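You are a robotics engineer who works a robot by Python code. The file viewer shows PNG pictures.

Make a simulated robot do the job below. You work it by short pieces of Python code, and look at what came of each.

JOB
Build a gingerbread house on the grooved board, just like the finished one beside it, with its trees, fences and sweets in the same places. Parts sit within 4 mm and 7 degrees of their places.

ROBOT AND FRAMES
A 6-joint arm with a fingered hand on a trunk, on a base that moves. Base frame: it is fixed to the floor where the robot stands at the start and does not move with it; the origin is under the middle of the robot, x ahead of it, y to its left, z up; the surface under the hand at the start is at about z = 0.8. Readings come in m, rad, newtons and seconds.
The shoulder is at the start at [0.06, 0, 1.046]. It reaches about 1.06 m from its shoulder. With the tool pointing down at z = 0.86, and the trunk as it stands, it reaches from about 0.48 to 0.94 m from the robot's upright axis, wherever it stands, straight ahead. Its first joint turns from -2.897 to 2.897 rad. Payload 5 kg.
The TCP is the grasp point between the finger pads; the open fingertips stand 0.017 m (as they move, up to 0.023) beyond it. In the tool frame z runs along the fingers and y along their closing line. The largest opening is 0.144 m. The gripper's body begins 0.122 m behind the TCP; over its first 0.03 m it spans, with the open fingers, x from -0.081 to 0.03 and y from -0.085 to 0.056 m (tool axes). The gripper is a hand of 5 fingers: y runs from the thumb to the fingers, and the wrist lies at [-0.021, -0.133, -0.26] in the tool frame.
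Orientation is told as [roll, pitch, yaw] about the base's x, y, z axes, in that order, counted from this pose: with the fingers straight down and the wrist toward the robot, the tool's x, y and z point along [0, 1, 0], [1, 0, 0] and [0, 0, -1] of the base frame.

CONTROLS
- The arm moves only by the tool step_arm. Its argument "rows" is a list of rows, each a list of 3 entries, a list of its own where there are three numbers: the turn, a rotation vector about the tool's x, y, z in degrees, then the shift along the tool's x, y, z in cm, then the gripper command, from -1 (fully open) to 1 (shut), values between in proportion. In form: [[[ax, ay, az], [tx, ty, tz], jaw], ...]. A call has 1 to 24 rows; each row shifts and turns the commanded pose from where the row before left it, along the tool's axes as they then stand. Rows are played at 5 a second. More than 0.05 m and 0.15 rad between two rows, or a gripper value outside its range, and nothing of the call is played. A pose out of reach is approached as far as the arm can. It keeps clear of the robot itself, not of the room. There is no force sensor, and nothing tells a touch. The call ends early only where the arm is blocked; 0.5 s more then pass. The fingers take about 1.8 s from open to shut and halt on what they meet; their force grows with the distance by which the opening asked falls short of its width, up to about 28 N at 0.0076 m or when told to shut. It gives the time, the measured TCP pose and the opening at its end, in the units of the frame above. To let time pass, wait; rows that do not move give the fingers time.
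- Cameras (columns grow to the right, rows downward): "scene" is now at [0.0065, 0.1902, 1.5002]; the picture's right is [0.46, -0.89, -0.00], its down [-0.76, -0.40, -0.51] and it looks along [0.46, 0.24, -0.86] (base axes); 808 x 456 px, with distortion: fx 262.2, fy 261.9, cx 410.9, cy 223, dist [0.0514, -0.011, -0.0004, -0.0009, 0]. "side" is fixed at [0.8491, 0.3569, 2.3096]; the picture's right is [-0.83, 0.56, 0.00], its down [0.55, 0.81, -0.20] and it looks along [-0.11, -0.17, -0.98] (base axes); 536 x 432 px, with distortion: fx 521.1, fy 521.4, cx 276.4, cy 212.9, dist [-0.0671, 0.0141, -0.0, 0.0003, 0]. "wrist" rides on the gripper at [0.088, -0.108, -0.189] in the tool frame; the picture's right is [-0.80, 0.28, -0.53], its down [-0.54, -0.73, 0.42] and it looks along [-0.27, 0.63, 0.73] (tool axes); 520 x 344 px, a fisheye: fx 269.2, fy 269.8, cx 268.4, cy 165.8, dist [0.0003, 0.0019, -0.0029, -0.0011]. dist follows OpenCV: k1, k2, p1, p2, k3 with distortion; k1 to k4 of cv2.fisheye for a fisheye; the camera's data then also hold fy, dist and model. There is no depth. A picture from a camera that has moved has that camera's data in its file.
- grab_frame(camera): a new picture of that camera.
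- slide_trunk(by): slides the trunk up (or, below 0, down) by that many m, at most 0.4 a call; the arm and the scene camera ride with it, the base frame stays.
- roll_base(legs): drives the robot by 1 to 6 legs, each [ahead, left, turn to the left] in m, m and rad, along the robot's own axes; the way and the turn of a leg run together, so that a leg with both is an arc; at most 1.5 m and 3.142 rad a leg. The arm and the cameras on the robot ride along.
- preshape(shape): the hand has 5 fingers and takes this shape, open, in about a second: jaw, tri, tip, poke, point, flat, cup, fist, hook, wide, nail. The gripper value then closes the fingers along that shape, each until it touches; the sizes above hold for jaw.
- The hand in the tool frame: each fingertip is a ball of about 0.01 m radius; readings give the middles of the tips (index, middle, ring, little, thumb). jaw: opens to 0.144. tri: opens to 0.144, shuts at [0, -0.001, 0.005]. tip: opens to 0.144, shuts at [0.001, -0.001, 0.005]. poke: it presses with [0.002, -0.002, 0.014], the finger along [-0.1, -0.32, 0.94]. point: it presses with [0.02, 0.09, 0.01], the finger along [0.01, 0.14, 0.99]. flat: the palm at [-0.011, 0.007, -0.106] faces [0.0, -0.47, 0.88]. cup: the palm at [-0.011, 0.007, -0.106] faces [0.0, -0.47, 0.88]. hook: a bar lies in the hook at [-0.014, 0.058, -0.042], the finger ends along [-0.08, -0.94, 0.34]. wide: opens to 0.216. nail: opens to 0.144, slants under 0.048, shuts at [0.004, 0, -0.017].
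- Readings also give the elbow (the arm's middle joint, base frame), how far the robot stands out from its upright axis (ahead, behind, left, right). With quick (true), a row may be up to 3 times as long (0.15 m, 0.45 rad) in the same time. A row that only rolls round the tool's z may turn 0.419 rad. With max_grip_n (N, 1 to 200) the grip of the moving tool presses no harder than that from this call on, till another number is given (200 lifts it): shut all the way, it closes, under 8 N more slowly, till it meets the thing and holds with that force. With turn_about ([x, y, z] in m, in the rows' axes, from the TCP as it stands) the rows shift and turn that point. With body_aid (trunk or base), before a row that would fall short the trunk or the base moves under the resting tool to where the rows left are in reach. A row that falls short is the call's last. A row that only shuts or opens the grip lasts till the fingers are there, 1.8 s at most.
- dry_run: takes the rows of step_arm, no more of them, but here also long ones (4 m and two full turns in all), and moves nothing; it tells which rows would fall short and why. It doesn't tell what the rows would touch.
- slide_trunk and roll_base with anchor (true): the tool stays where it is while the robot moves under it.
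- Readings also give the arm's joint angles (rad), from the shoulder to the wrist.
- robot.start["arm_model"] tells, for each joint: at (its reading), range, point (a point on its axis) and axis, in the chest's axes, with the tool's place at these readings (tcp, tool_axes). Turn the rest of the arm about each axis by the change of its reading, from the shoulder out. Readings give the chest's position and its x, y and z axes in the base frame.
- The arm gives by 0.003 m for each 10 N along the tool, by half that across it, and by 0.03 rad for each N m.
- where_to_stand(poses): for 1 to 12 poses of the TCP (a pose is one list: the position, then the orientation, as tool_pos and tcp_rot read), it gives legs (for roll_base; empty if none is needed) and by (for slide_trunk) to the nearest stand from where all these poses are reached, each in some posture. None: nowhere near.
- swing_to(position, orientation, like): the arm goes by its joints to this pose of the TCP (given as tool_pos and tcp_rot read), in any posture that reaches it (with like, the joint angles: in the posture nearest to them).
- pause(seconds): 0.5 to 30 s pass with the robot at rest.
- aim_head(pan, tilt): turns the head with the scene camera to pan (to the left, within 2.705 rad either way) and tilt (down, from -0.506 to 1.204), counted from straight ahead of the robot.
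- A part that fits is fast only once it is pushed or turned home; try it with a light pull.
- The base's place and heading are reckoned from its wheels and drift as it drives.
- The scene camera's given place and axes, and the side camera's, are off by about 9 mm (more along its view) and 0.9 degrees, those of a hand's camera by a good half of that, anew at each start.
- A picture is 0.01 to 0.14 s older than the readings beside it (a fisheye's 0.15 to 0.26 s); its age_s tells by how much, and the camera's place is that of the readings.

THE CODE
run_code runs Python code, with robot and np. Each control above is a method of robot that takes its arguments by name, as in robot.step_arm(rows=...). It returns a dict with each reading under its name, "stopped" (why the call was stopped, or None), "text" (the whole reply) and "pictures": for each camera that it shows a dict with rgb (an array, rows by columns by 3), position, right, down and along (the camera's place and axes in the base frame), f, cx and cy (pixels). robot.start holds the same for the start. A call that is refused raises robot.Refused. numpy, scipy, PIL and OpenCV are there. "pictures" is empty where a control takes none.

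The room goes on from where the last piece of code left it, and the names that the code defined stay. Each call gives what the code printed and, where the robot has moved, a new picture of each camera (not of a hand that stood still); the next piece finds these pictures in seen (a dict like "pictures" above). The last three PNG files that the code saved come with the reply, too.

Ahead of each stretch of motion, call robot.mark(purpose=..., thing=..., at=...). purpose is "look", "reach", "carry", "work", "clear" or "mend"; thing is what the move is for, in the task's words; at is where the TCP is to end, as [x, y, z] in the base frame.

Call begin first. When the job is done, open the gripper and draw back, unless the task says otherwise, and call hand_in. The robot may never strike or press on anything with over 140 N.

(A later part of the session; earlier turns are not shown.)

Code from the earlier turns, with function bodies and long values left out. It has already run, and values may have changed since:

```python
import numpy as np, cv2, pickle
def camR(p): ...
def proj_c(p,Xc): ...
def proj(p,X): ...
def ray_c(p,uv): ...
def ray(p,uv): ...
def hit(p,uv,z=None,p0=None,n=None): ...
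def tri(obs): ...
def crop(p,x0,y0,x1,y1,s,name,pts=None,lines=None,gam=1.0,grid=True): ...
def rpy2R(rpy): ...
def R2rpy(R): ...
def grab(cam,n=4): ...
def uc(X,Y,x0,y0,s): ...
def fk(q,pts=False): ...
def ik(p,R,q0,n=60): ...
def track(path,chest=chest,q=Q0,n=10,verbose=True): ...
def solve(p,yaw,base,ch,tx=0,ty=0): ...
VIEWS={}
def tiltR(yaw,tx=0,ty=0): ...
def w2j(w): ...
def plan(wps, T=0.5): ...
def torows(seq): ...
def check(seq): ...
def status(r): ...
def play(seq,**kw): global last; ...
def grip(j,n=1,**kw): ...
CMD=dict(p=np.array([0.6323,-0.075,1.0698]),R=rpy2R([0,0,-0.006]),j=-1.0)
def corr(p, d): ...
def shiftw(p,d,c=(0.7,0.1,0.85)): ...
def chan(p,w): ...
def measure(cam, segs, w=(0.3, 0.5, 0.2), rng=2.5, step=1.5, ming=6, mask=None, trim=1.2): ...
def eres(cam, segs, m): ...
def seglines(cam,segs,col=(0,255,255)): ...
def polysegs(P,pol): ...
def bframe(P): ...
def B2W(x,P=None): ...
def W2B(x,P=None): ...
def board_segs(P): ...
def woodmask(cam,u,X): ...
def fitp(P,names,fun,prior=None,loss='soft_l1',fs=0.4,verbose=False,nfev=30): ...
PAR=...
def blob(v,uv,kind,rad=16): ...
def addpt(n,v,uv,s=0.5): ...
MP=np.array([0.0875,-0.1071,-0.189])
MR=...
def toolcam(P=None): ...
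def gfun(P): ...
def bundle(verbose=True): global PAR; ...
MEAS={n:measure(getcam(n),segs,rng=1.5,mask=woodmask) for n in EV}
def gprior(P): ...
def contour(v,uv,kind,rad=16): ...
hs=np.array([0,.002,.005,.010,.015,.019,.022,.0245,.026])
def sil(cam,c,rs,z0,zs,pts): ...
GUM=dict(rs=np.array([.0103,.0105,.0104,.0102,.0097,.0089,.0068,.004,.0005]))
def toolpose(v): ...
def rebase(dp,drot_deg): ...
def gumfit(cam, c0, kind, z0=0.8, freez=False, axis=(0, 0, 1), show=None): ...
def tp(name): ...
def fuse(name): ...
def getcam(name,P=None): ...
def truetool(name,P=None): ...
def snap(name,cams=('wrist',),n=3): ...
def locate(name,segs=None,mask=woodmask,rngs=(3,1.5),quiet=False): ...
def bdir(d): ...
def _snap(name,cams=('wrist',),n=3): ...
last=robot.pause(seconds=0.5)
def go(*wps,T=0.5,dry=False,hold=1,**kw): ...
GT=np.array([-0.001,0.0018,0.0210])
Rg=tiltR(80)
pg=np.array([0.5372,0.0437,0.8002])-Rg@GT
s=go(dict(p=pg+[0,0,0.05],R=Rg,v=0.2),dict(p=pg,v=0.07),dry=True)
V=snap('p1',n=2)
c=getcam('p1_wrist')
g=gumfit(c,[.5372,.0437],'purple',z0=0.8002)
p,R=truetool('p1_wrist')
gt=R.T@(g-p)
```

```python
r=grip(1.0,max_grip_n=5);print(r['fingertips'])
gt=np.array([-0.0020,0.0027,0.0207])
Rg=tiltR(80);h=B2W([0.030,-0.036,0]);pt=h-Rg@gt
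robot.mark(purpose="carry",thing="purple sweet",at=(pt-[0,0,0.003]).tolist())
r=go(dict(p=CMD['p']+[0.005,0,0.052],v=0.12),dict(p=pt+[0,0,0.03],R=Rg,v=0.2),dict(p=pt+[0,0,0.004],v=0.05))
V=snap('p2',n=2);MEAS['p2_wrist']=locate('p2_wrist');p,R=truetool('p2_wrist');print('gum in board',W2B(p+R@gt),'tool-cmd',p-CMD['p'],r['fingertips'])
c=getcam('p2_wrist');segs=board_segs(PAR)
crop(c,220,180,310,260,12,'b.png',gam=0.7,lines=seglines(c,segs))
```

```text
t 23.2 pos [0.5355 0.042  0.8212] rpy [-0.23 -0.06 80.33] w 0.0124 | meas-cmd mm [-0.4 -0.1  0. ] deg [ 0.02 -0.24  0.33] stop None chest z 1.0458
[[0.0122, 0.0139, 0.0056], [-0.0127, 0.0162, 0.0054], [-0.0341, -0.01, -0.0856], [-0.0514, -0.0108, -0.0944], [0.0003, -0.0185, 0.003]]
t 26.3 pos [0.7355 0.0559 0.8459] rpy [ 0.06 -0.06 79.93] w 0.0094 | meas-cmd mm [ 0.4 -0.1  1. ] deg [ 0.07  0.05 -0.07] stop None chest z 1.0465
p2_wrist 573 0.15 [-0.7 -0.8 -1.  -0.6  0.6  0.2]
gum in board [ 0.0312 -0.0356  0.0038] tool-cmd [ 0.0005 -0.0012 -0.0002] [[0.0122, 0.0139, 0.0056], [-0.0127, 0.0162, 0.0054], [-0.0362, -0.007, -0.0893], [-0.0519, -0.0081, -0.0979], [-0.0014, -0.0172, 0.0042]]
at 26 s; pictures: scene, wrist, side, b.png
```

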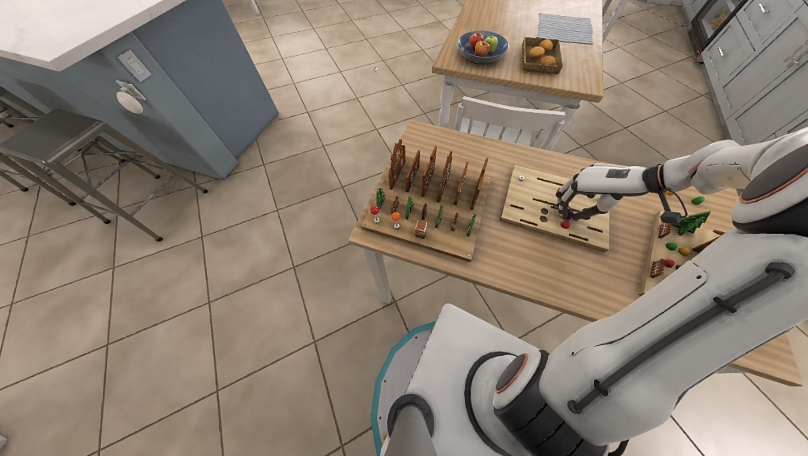

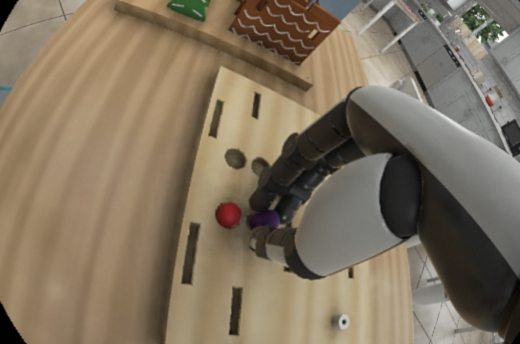

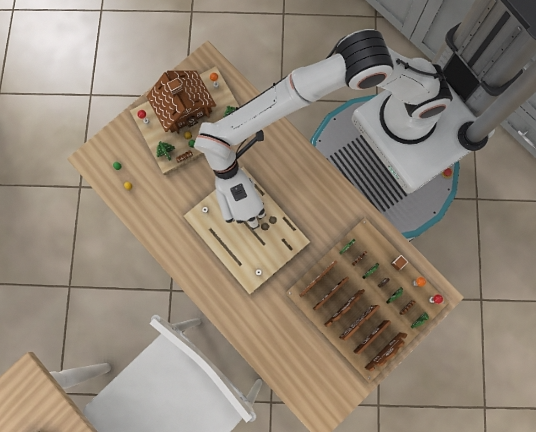

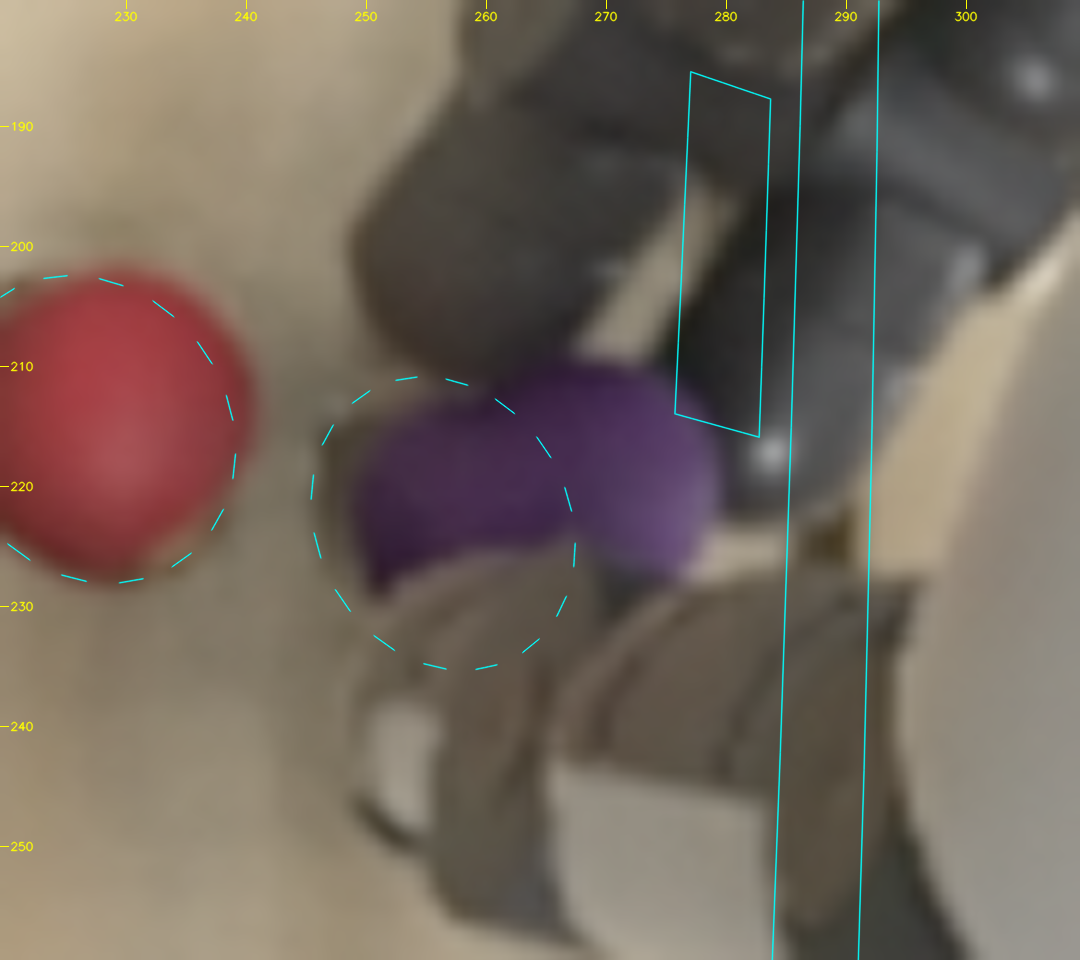

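```python
r=go(dict(p=CMD['p']+bdir([-0.0020,-0.0002,-0.001]),t=0.3),dict(p=CMD['p']+bdir([-0.0020,-0.0002,-0.0066]),v=0.015),T=0.2,hold=0)
print(r['fingertips'])
def release(w1,w2,up=0.04,extra=(),n0=3):
    p0=CMD['p'].copy();R_=CMD['R']
    seq=[(p0+[0,0,0.0004*k],R_,w2j(w1+(w2-w1)*(k+1)/n0)) for k in range(n0)]
    sv=dict(CMD);CMD.update(p=seq[-1][0],j=seq[-1][2])
    s2=plan([dict(p=p0+[0,0,up],v=0.1)]+list(extra));CMD.update(sv);c=check(seq+s2)
    if c['err']>0.002: raise Exception(str(c))
    print(c);return seq+s2+[s2[-1]]
pY=np.array([0.9965,-0.2187,0.8002]);RY=tiltR(-15,0,0)
s=release(0.012,0.028,up=0.07,extra=[dict(p=[0.88,-0.05,0.95],R=tiltR(30),j=w2j(0.034)),dict(p=pY+[-0.005,0.003,0.075],R=RY)])
print(robot.dry_run(rows=torows(s[:24]))['text'][:200])
```

```text
t 27.6 pos [0.7343 0.0582 0.8384] rpy [ 0.06 -0.11 79.93] w 0.0098 | meas-cmd mm [-0.4  0.2  0.1] deg [ 0.12  0.04 -0.07] stop None chest z 1.0465
[[0.0122, 0.0139, 0.0056], [-0.0127, 0.0162, 0.0054], [-0.0362, -0.007, -0.0893], [-0.0519, -0.0081, -0.0979], [-0.0003, -0.0164, 0.0042]]
{'n': 22, 'err': np.float64(0.0), 'sv': np.float64(0.062), 'dq': np.float64(0.2), 'q': array([ 0.42,  0.99,  0.  ,  0.85, -0.04,  0.78, -0.47])}
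every row is in reach
fingertips at the last pose, as now bent (base frame): [[1.008, -0.206, 0.869], [1.004, -0.232, 0.869], [0.976, -0.248, 0.965], [0.97, -0.263, 0.973], [0.975, -0.211, 0.871]]
at 28 s; pictures: scene, wrist, side
```

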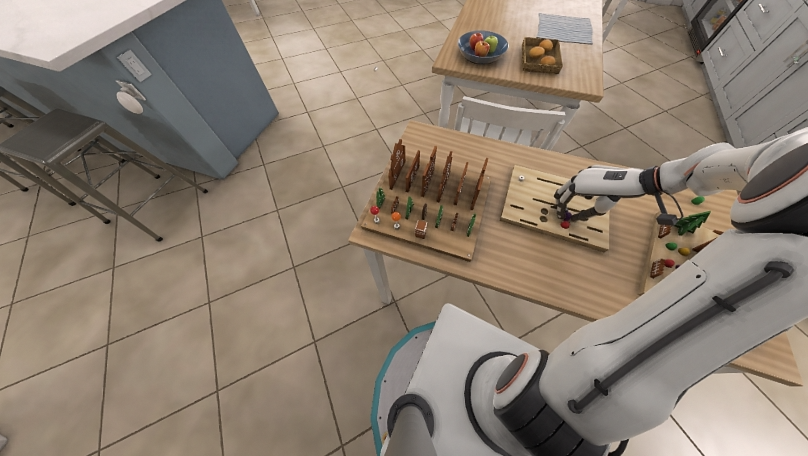

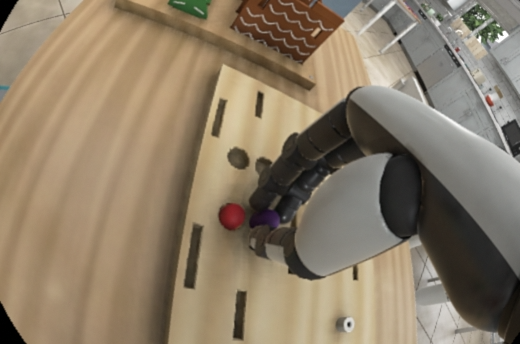

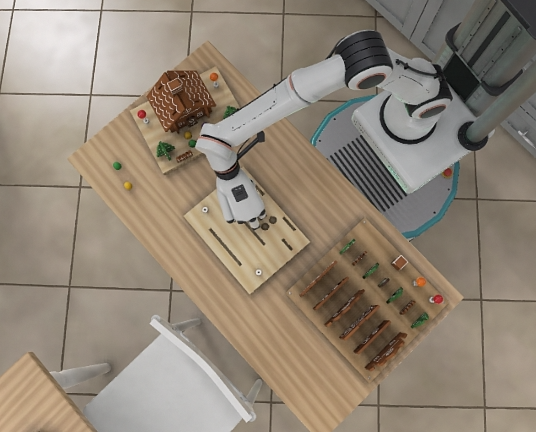

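```python
robot.mark(purpose="clear",thing="purple sweet",at=(CMD['p']+[0,0,0.07]).tolist())
robot.mark(purpose="reach",thing="yellow sweet",at=(pY+[0,0,0.021]).tolist())
r=play(s)
V=snap('y1',('wrist','scene','side'),n=2);c=getcam('y1_wrist')
print(gumfit(c,pY,'yellow',z0=0.8002))
crop(c,0,0,520,344,2.5,'a.png')
crop(V['scene'],520,190,600,250,12,'b.png')
```

```text
t 33.5 pos [ 0.9923 -0.2154  0.8752] rpy [  0.17   0.06 -15.13] w 0.0308 | meas-cmd mm [0.8 0.3 0. ] deg [ 0.18  0.01 -0.13] stop None chest z 1.0469
[ 0.9966 -0.2216  0.8002]
at 34 s; pictures: scene, wrist, side, a.png, b.png
```

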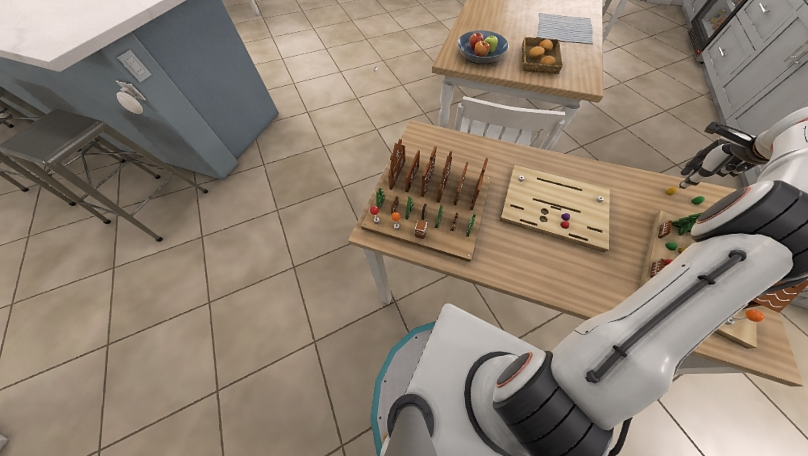

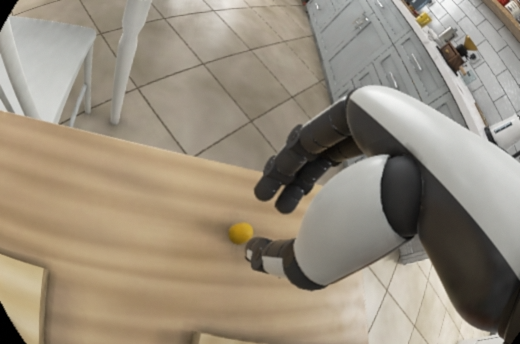

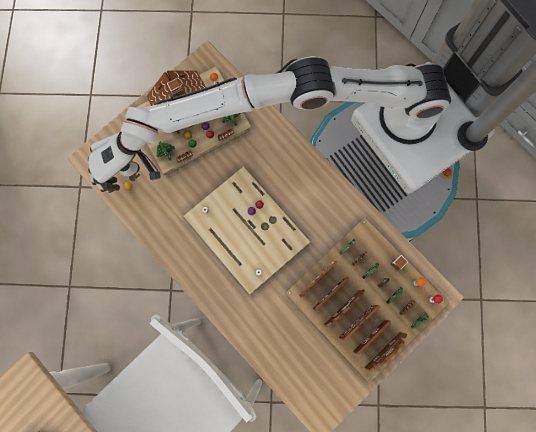

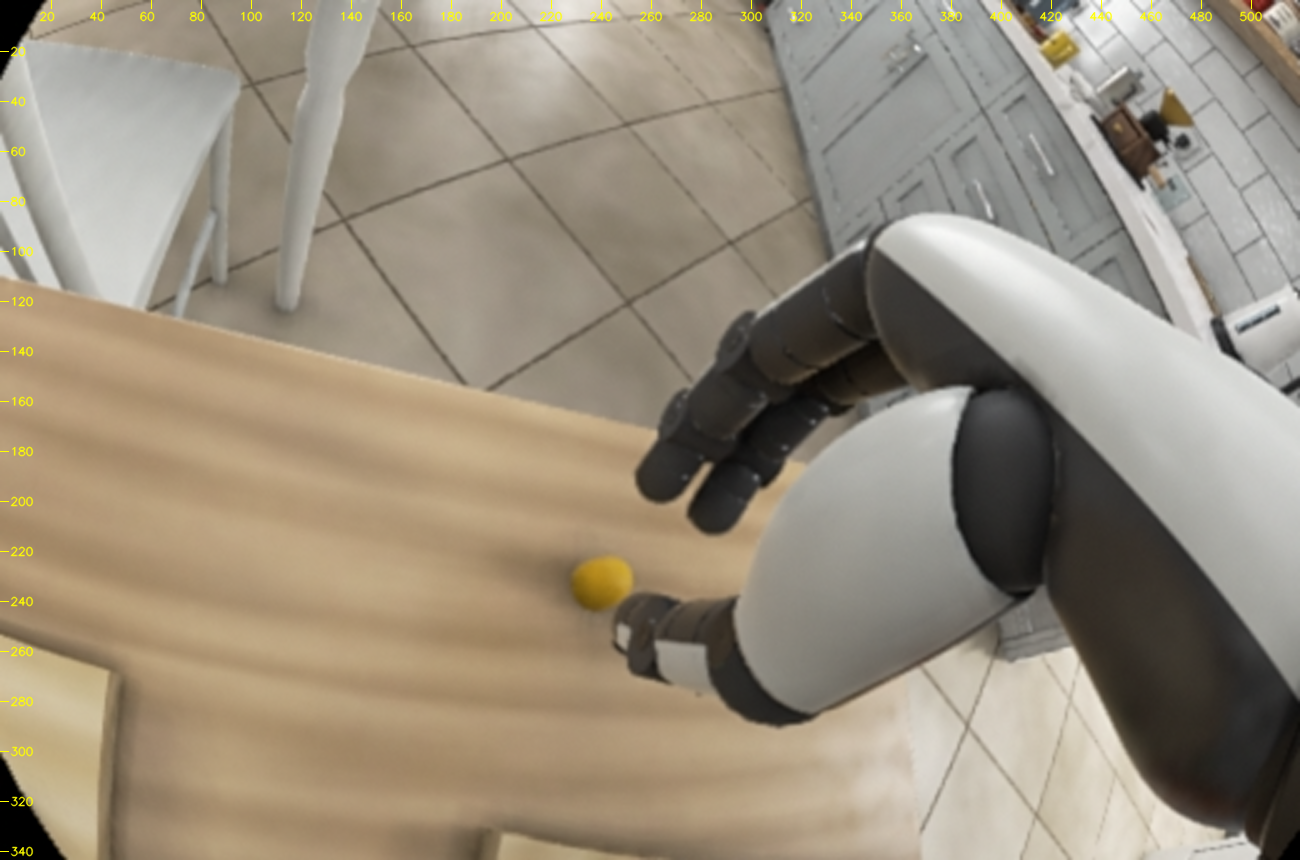

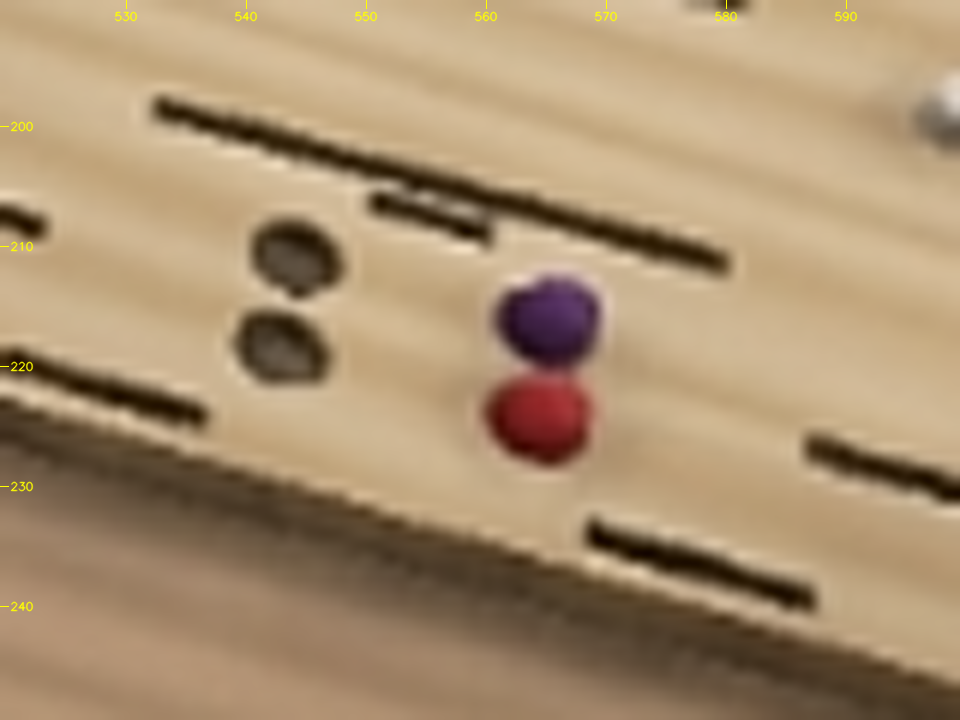

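```python
GT=np.array([-0.0015,0.0022,0.0209])
pg=np.array([0.9966,-0.2216,0.8002])-RY@GT-[0.0005,0.0002,0]
robot.mark(purpose="reach",thing="yellow sweet",at=pg.tolist())
r=go(dict(p=pg+[0,0,0.03],v=0.1),dict(p=pg,v=0.07))
V=snap('y2',n=2);c=getcam('y2_wrist');g=gumfit(c,pY,'yellow',z0=0.8002);p,R=truetool('y2_wrist');gt=R.T@(g-p);print(g,gt,p-CMD['p'])
crop(c,200,160,330,280,8,'a.png',gam=0.7)
```

```text
t 35.8 pos [ 0.994  -0.2198  0.8207] rpy [  0.     0.06 -15.07] w 0.0308 | meas-cmd mm [-0.4 -0.  -0.4] deg [ 0.01  0.06 -0.07] stop None chest z 1.0469
[ 0.9957 -0.2213  0.8002] [-0.0019  0.0017  0.0211] [0.0002 0.0008 0.0002]
at 36 s; pictures: scene, wrist, side, a.png
```

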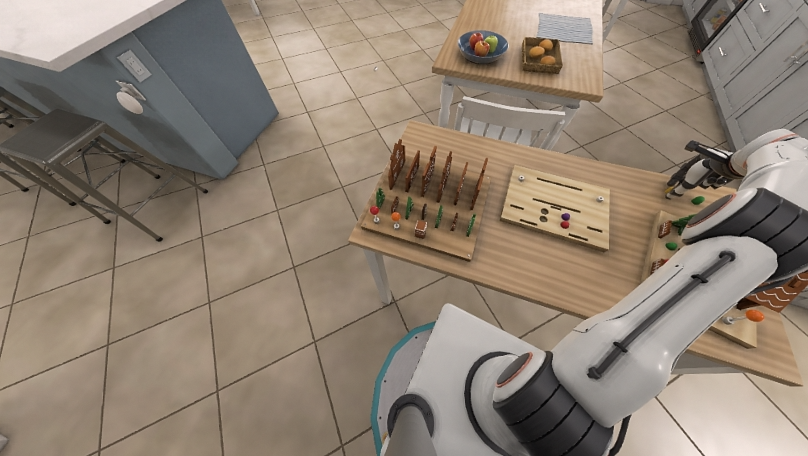

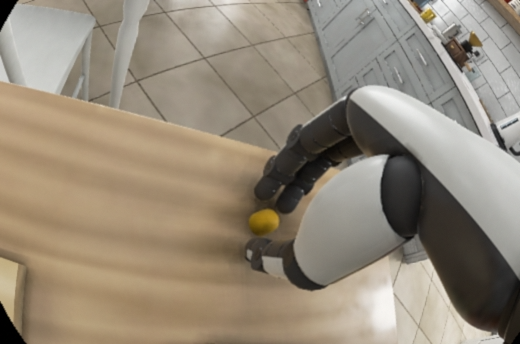

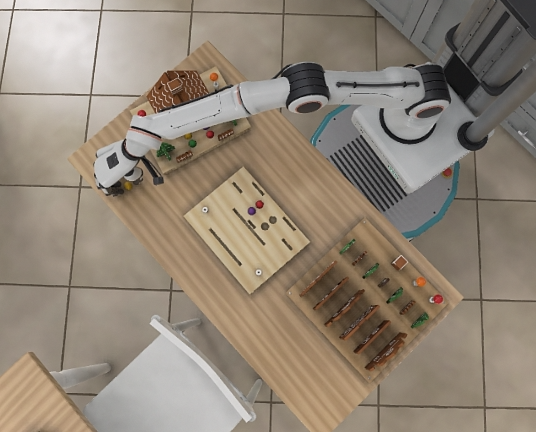

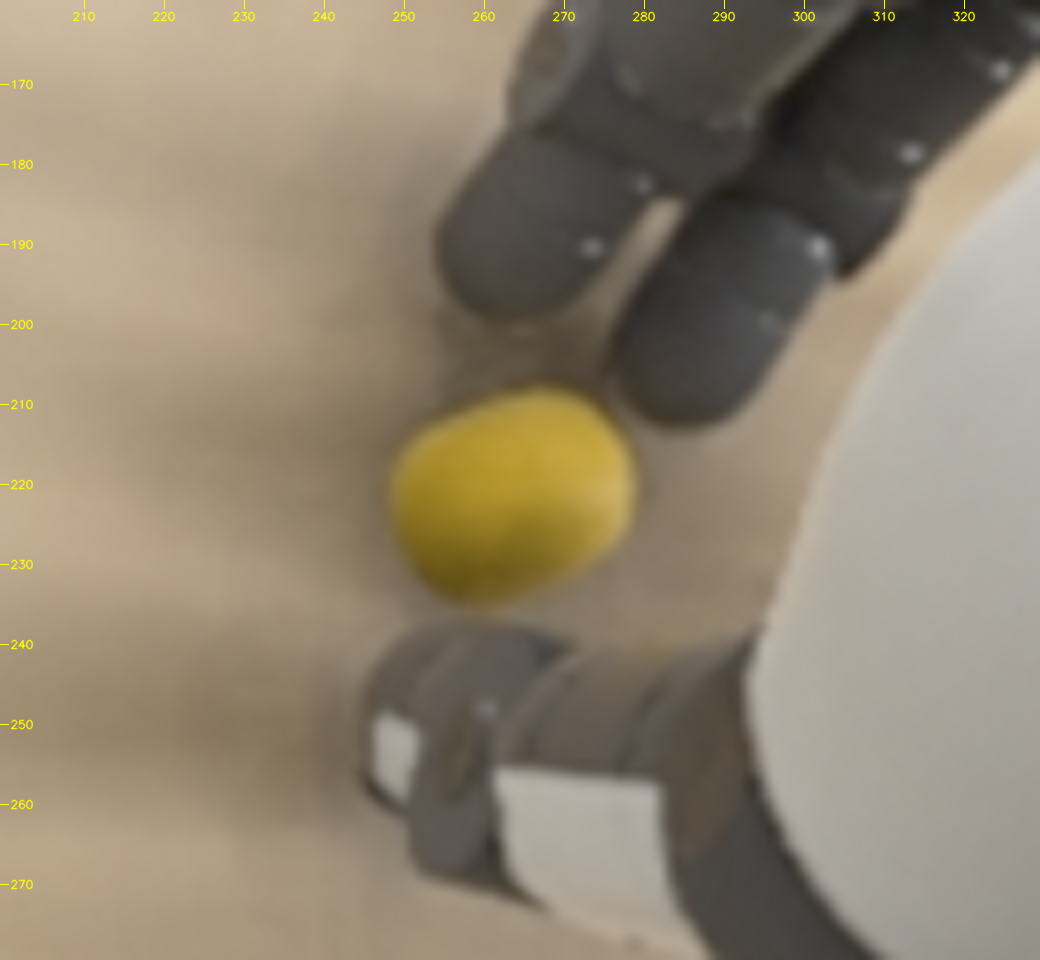

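```python
r=grip(1.0,max_grip_n=5);print(r['fingertips'])
gt=np.array([-0.0019,0.0021,0.0209])
Rg=tiltR(-30);h=B2W([-0.030,-0.036,0]);pt=h-Rg@gt
robot.mark(purpose="carry",thing="yellow sweet",at=(pt-[0,0,0.003]).tolist())
s=go(dict(p=CMD['p']+[0,0.01,0.06],v=0.12),dict(p=[0.92,-0.06,0.895]),dict(p=pt+[0,0,0.035],R=Rg),dict(p=pt+[0,0,0.004],v=0.05),dry=True)
r=play(s)
V=snap('y3',n=2);MEAS['y3_wrist']=locate('y3_wrist');p,R=truetool('y3_wrist');print('gum in board',W2B(p+R@gt),'tool-cmd',p-CMD['p'],r['fingertips'])
c=getcam('y3_wrist');segs=board_segs(PAR)
crop(c,220,180,310,260,12,'b.png',gam=0.7,lines=seglines(c,segs))
```

```text
t 37.3 pos [ 0.994  -0.2198  0.8207] rpy [  0.06   0.06 -15.07] w 0.0085 | meas-cmd mm [-0.4 -0.  -0.4] deg [ 0.07  0.04 -0.07] stop None chest z 1.0469
[[0.0128, 0.0132, 0.0069], [-0.0129, 0.0146, 0.0064], [-0.0363, -0.0095, -0.0838], [-0.0509, -0.0104, -0.0936], [0.0005, -0.0191, 0.0042]]
{'n': 18, 'err': np.float64(0.0), 'sv': np.float64(0.046), 'dq': np.float64(0.29), 'q': array([-0.18,  0.19,  0.  ,  2.22, -1.26,  0.51,  1.54])}
t 41.8 pos [0.731  0.1209 0.8457] rpy [  0.11   0.06 -29.85] w 0.0086 | meas-cmd mm [0.4 0.2 0.6] deg [ 0.13 -0.01  0.15] stop None chest z 1.046
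y3_wrist 825 0.2 [ 1.1 -0.3 -0.3  0.8 -2.8  1.7]
gum in board [-0.0293 -0.0352  0.004 ] tool-cmd [ 0.0008 -0.0006  0.    ] [[0.0133, 0.0133, 0.0056], [-0.0129, 0.0146, 0.0064], [-0.0367, -0.0073, -0.0908], [-0.052, -0.0097, -0.0983], [0.0005, -0.0188, 0.0035]]
at 42 s; pictures: scene, wrist, side, b.png
```

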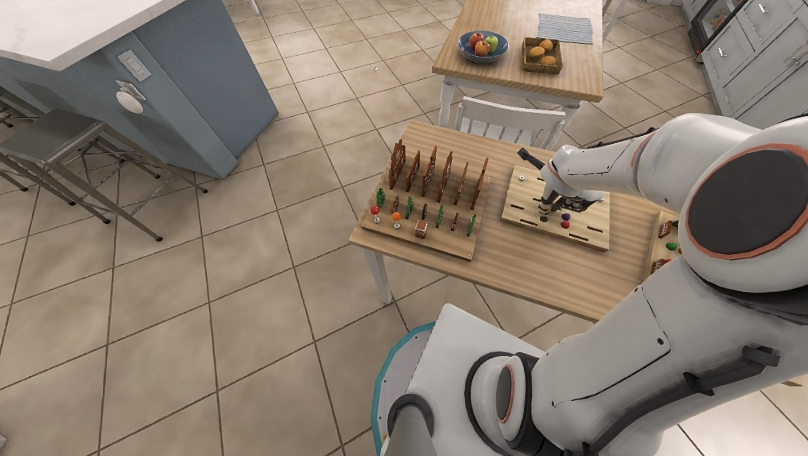

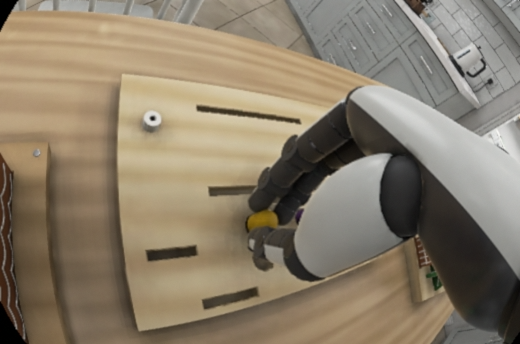

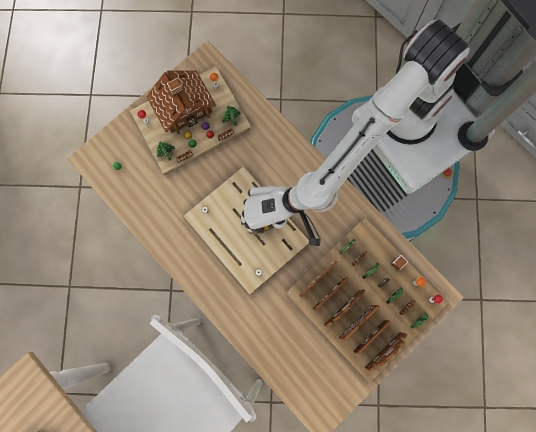

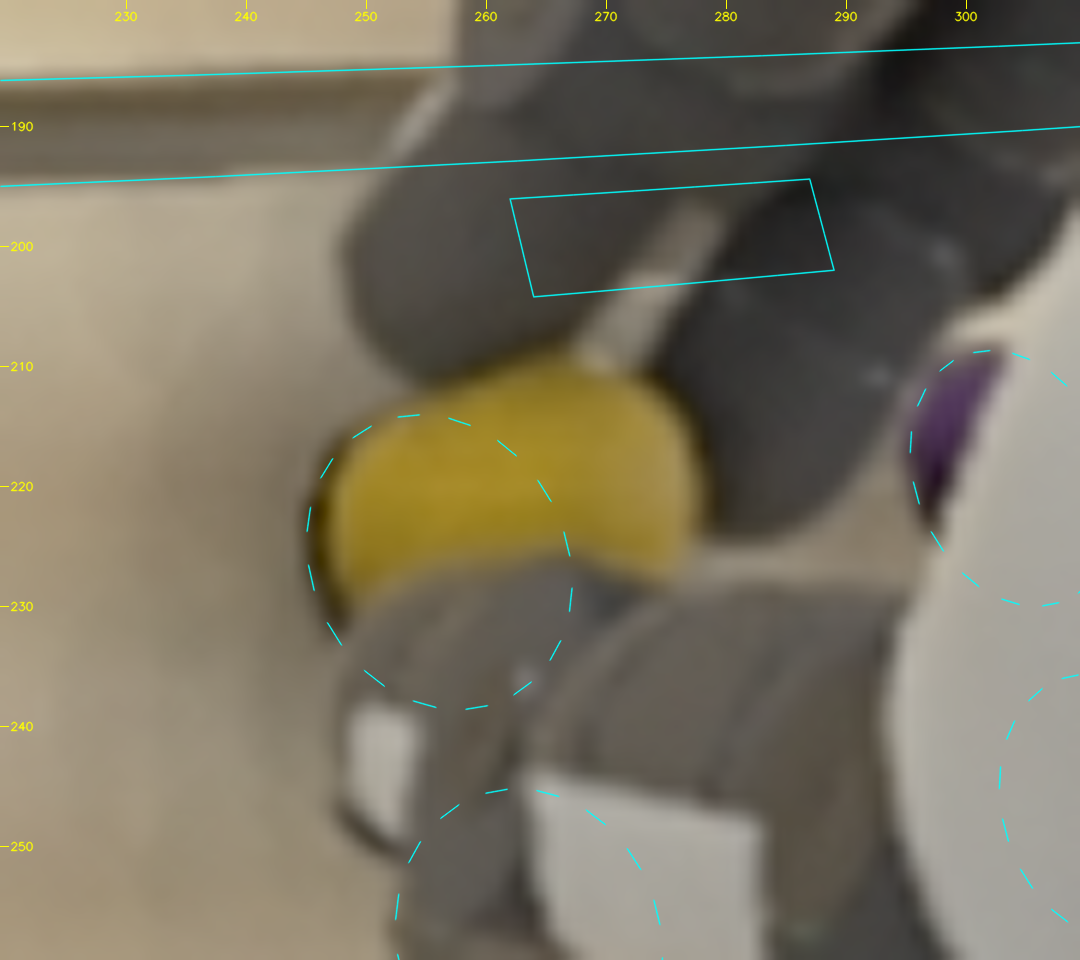

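```python
r=go(dict(p=CMD['p']+bdir([0.0017,-0.0006,-0.001]),t=0.3),dict(p=CMD['p']+bdir([0.0017,-0.0006,-0.0068]),v=0.015),T=0.2,hold=0)
print(r['fingertips'])
V=snap('y4',n=1);locate('y4_wrist');c=getcam('y4_wrist');print(truetool('y4_wrist')[0]-CMD['p'])
crop(c,220,180,310,260,12,'b.png',gam=0.7,lines=seglines(c,segs))
```

```text
t 43.3 pos [0.7295 0.1179 0.8386] rpy [  0.23   0.06 -29.85] w 0.0086 | meas-cmd mm [-0.7 -1.1  0.3] deg [ 0.23 -0.06  0.15] stop None chest z 1.046
[[0.0133, 0.0133, 0.0056], [-0.0129, 0.0146, 0.0064], [-0.0367, -0.0073, -0.0908], [-0.052, -0.0097, -0.0983], [0.0005, -0.0188, 0.0035]]
y4_wrist 859 0.18 [ 1.8 -1.2 -0.1  0.4 -1.6  2. ]
[ 0.0009 -0.0016 -0.    ]
at 43 s; pictures: scene, wrist, side, b.png
```

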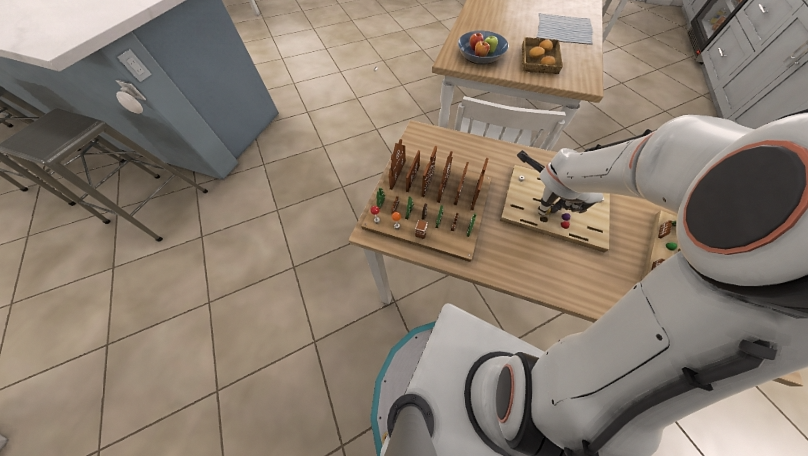

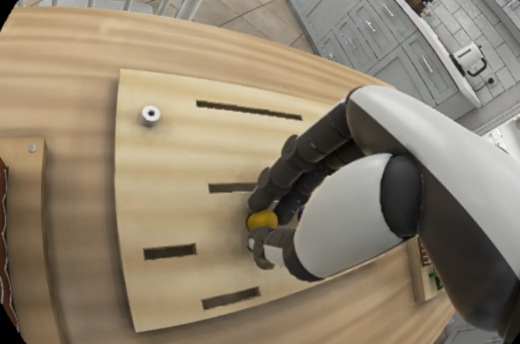

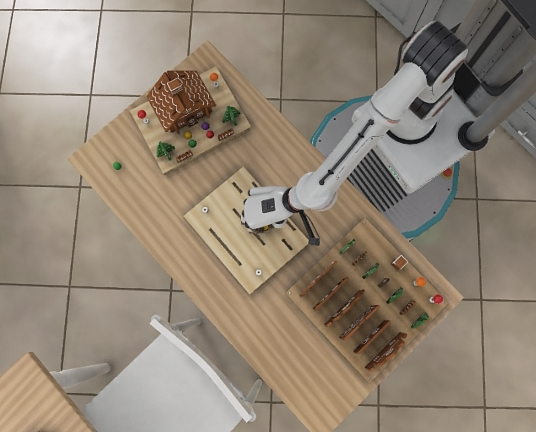

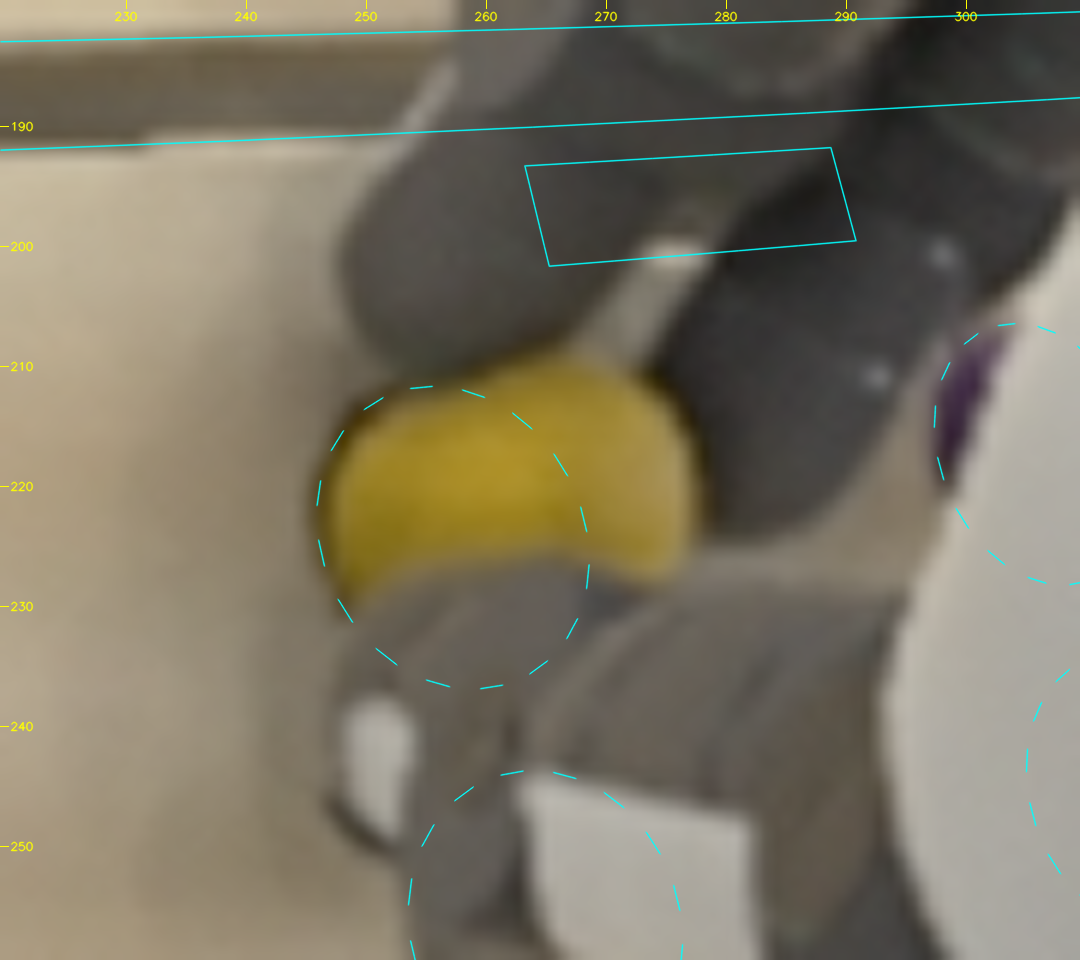

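```python
pG=np.array([0.991,-0.2925,0.8002]);RG=tiltR(-22)
s=release(0.010,0.028,up=0.06,extra=[dict(p=[0.93,-0.08,0.92],R=tiltR(-25),j=w2j(0.032)),dict(p=[0.985,-0.2,0.89]),dict(p=pG+[-0.002,0.002,0.065],R=RG)])
robot.mark(purpose="clear",thing="yellow sweet",at=(CMD['p']+[0,0,0.06]).tolist())
robot.mark(purpose="reach",thing="green sweet",at=(pG+[0,0,0.021]).tolist())
r=play(s)
V=snap('g1',('wrist','scene'),n=2);c=getcam('g1_wrist')
g=gumfit(c,pG,'green',z0=0.8002);print(g)
crop(V['scene'],520,190,600,250,12,'b.png')
```

```text
{'n': 21, 'err': np.float64(0.0), 'sv': np.float64(0.041), 'dq': np.float64(0.17), 'q': array([ 0.5 ,  1.14,  0.  ,  0.61, -0.13,  0.88, -0.4 ])}
t 49.4 pos [ 0.9891 -0.2886  0.8643] rpy [  0.     0.17 -21.83] w 0.031 | meas-cmd mm [ 0.1  1.9 -0.9] deg [0.06 0.16 0.17] stop None chest z 1.0463
[ 0.9907 -0.2913  0.8002]
at 49 s; pictures: scene, wrist, side, b.png
```

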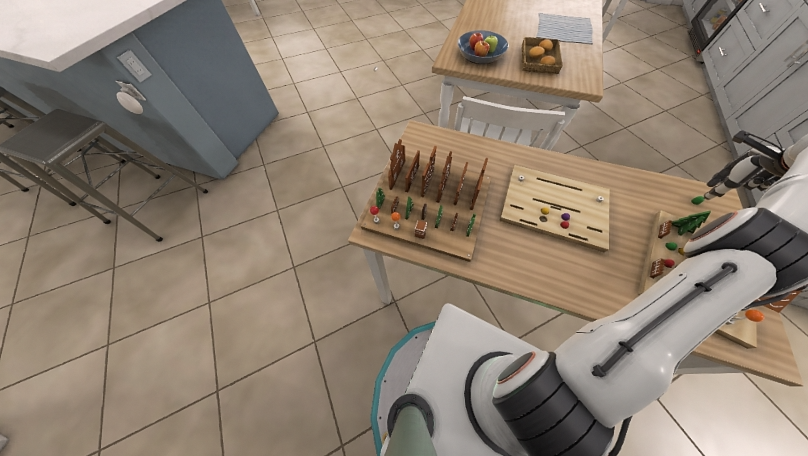

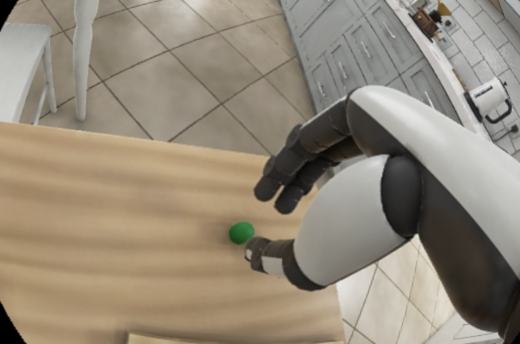

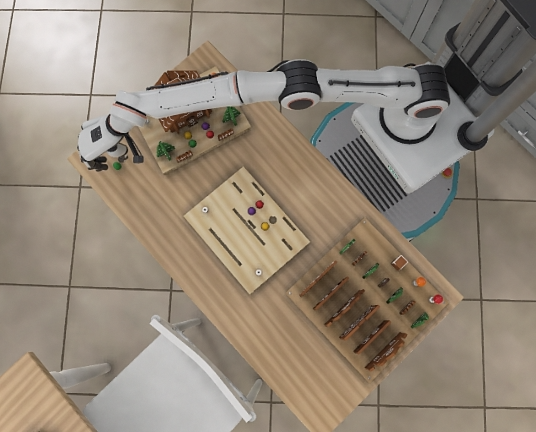

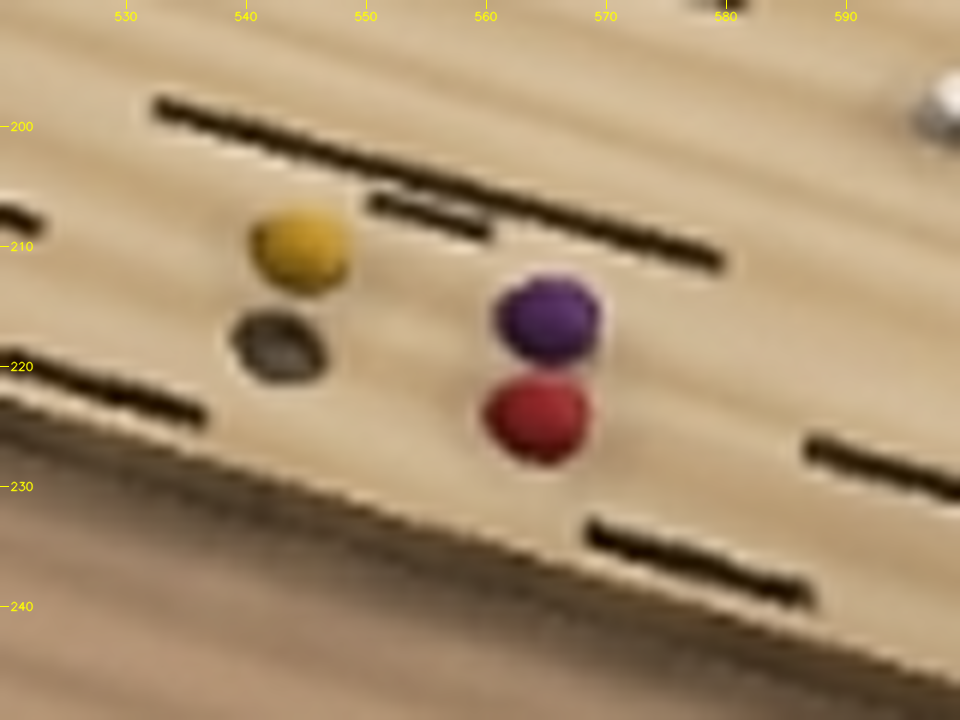

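```python
GT=np.array([-0.001,0.0016,0.0209])
pg=np.array([0.9907,-0.2917,0.8002])-RG@GT-[0,0.0006,0]
r=go(dict(p=pg+[0,0,0.025],v=0.1),dict(p=pg,v=0.07))
V=snap('g2',n=2);c=getcam('g2_wrist');g=gumfit(c,pG,'green',z0=0.8002);p,R=truetool('g2_wrist');gt=R.T@(g-p);print(g,gt,p-CMD['p'])
assert np.linalg.norm(gt[:2]-GT[:2])<0.003
r=grip(1.0,max_grip_n=5);print(r['fingertips'])
gt[:2]=0.5*gt[:2]+0.5*GT[:2]
Rg=tiltR(102);h=B2W([-0.030,-0.066,0]);pt=h-Rg@gt
robot.mark(purpose="carry",thing="green sweet",at=(pt-[0,0,0.003]).tolist())
s=go(dict(p=CMD['p']+[0,0.01,0.055],v=0.12),dict(p=[0.97,-0.15,0.89],R=tiltR(-10)),dict(p=[0.87,-0.02,0.90],R=tiltR(25)),dict(p=pt+[0,0,0.035],R=Rg),dict(p=pt+[0,0,0.004],v=0.05),dry=True)
r=play(s)
V=snap('g3',('wrist','scene'),n=2);MEAS['g3_wrist']=locate('g3_wrist');p,R=truetool('g3_wrist');print('gum in board',W2B(p+R@gt),'tool-cmd',p-CMD['p'],r['fingertips'])
c=getcam('g3_wrist');segs=board_segs(PAR)
def gumlines(cam,base,R=np.eye(3)):
    a=np.arange(0,2*np.pi,np.pi/18);X=np.concatenate([np.stack([r*np.cos(a),r*np.sin(a),h+0*a],1) for r,h in zip(GUM['rs'],hs)])@R.T+base
    H=cv2.convexHull(proj(cam,X).astype(np.float32))[:,0];return [(np.vstack([H,H[:1]]),(255,0,255))]
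crop(c,220,180,310,260,12,'b.png',gam=0.7,lines=seglines(c,segs)+gumlines(c,p+R@gt))
```

```text
t 51.1 pos [ 0.9896 -0.2903  0.821 ] rpy [  0.     0.17 -21.83] w 0.031 | meas-cmd mm [ 0.   0.5 -0.1] deg [0.06 0.16 0.17] stop None chest z 1.0463
[ 0.9917 -0.2931  0.8002] [-0.0018  0.0027  0.0207] [ 0.0004  0.0004 -0.0002]
t 52.4 pos [ 0.9896 -0.2903  0.8215] rpy [  0.     0.06 -21.83] w 0.0095 | meas-cmd mm [0.  0.5 0.4] deg [0.02 0.05 0.17] stop None chest z 1.0463
[[0.0122, 0.0131, 0.0057], [-0.0131, 0.0124, 0.0064], [-0.0345, -0.0103, -0.0808], [-0.0523, -0.0107, -0.0901], [-0.0005, -0.0199, 0.0042]]
{'n': 26, 'err': np.float64(0.0), 'sv': np.float64(0.045), 'dq': np.float64(0.22), 'q': array([ 0.2 ,  0.53,  0.  ,  1.71,  0.19,  1.49, -2.72])}
t 59.3 pos [0.6998 0.113  0.8437] rpy [  0.23   0.11 102.04] w 0.0103 | meas-cmd mm [-0.9  0.4 -1.2] deg [-0.16  0.2   0.04] stop None chest z 1.0465
g3_wrist 606 0.17 [-0.1 -0.5 -0.6 -1.1  1.3 -0.9]
gum in board [-0.0296 -0.0665  0.0028] tool-cmd [-0.0004 -0.0004 -0.0012] [[0.012, 0.0137, 0.0038], [-0.0131, 0.0129, 0.0052], [-0.0345, -0.0067, -0.0913], [-0.0523, -0.0087, -0.0982], [0.0002, -0.0186, 0.0038]]
at 59 s; pictures: scene, wrist, side, b.png
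```

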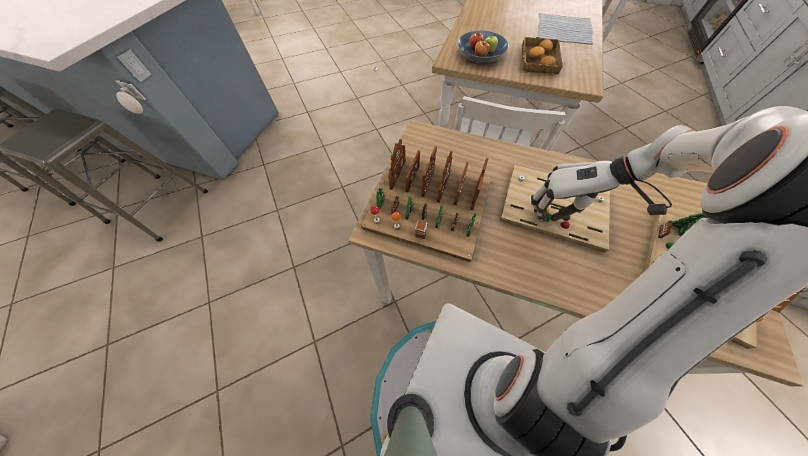

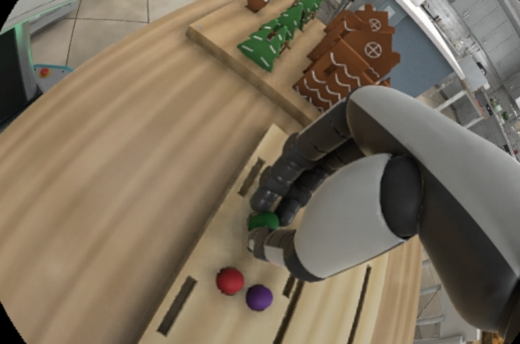

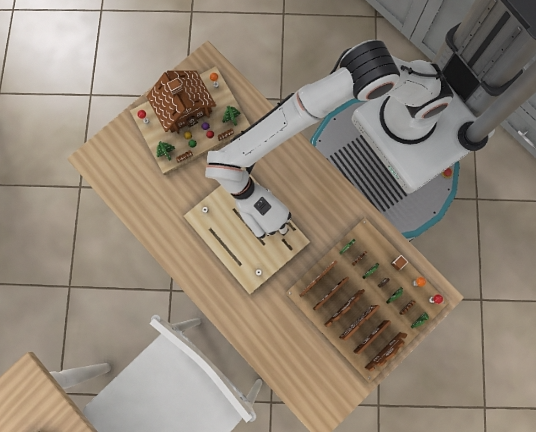

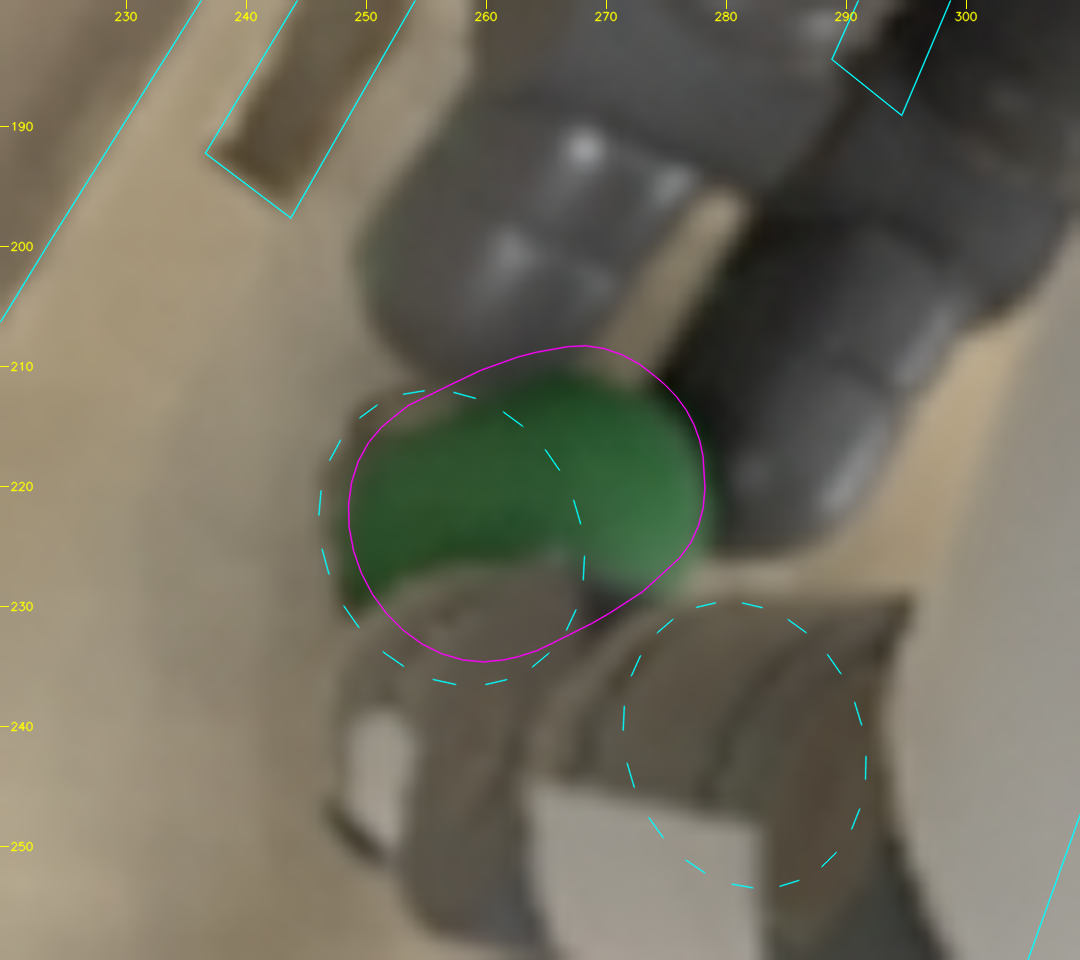

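```python
r=go(dict(p=CMD['p']+bdir([-0.0023,-0.0003,0]),t=0.4),dict(p=CMD['p']+bdir([-0.0023,-0.0003,-0.0056]),v=0.015),T=0.2,hold=0)
print(r['fingertips'])
V=snap('g4',n=2);locate('g4_wrist');c=getcam('g4_wrist');print(truetool('g4_wrist')[0]-CMD['p'])
crop(c,220,180,310,260,12,'b.png',gam=0.7,lines=seglines(c,segs))
crop(getcam('g3_wrist'),180,0,410,130,6,'a.png',gam=0.8)
```

```text
t 60.8 pos [0.7002 0.1151 0.8402] rpy [  0.11   0.11 102.04] w 0.0094 | meas-cmd mm [0.  0.2 0.9] deg [-0.14  0.09  0.04] stop None chest z 1.0465
[[0.0122, 0.0126, 0.0064], [-0.0131, 0.0121, 0.0058], [-0.0345, -0.0067, -0.0913], [-0.0523, -0.0087, -0.0982], [-0.0011, -0.0184, 0.004]]
g4_wrist 571 0.21 [-1.6 -0.1 -0.2 -1.3  1.  -1.4]
[-0.0012 -0.0009  0.0001]
at 61 s; pictures: scene, wrist, side, b.png, a.png
```

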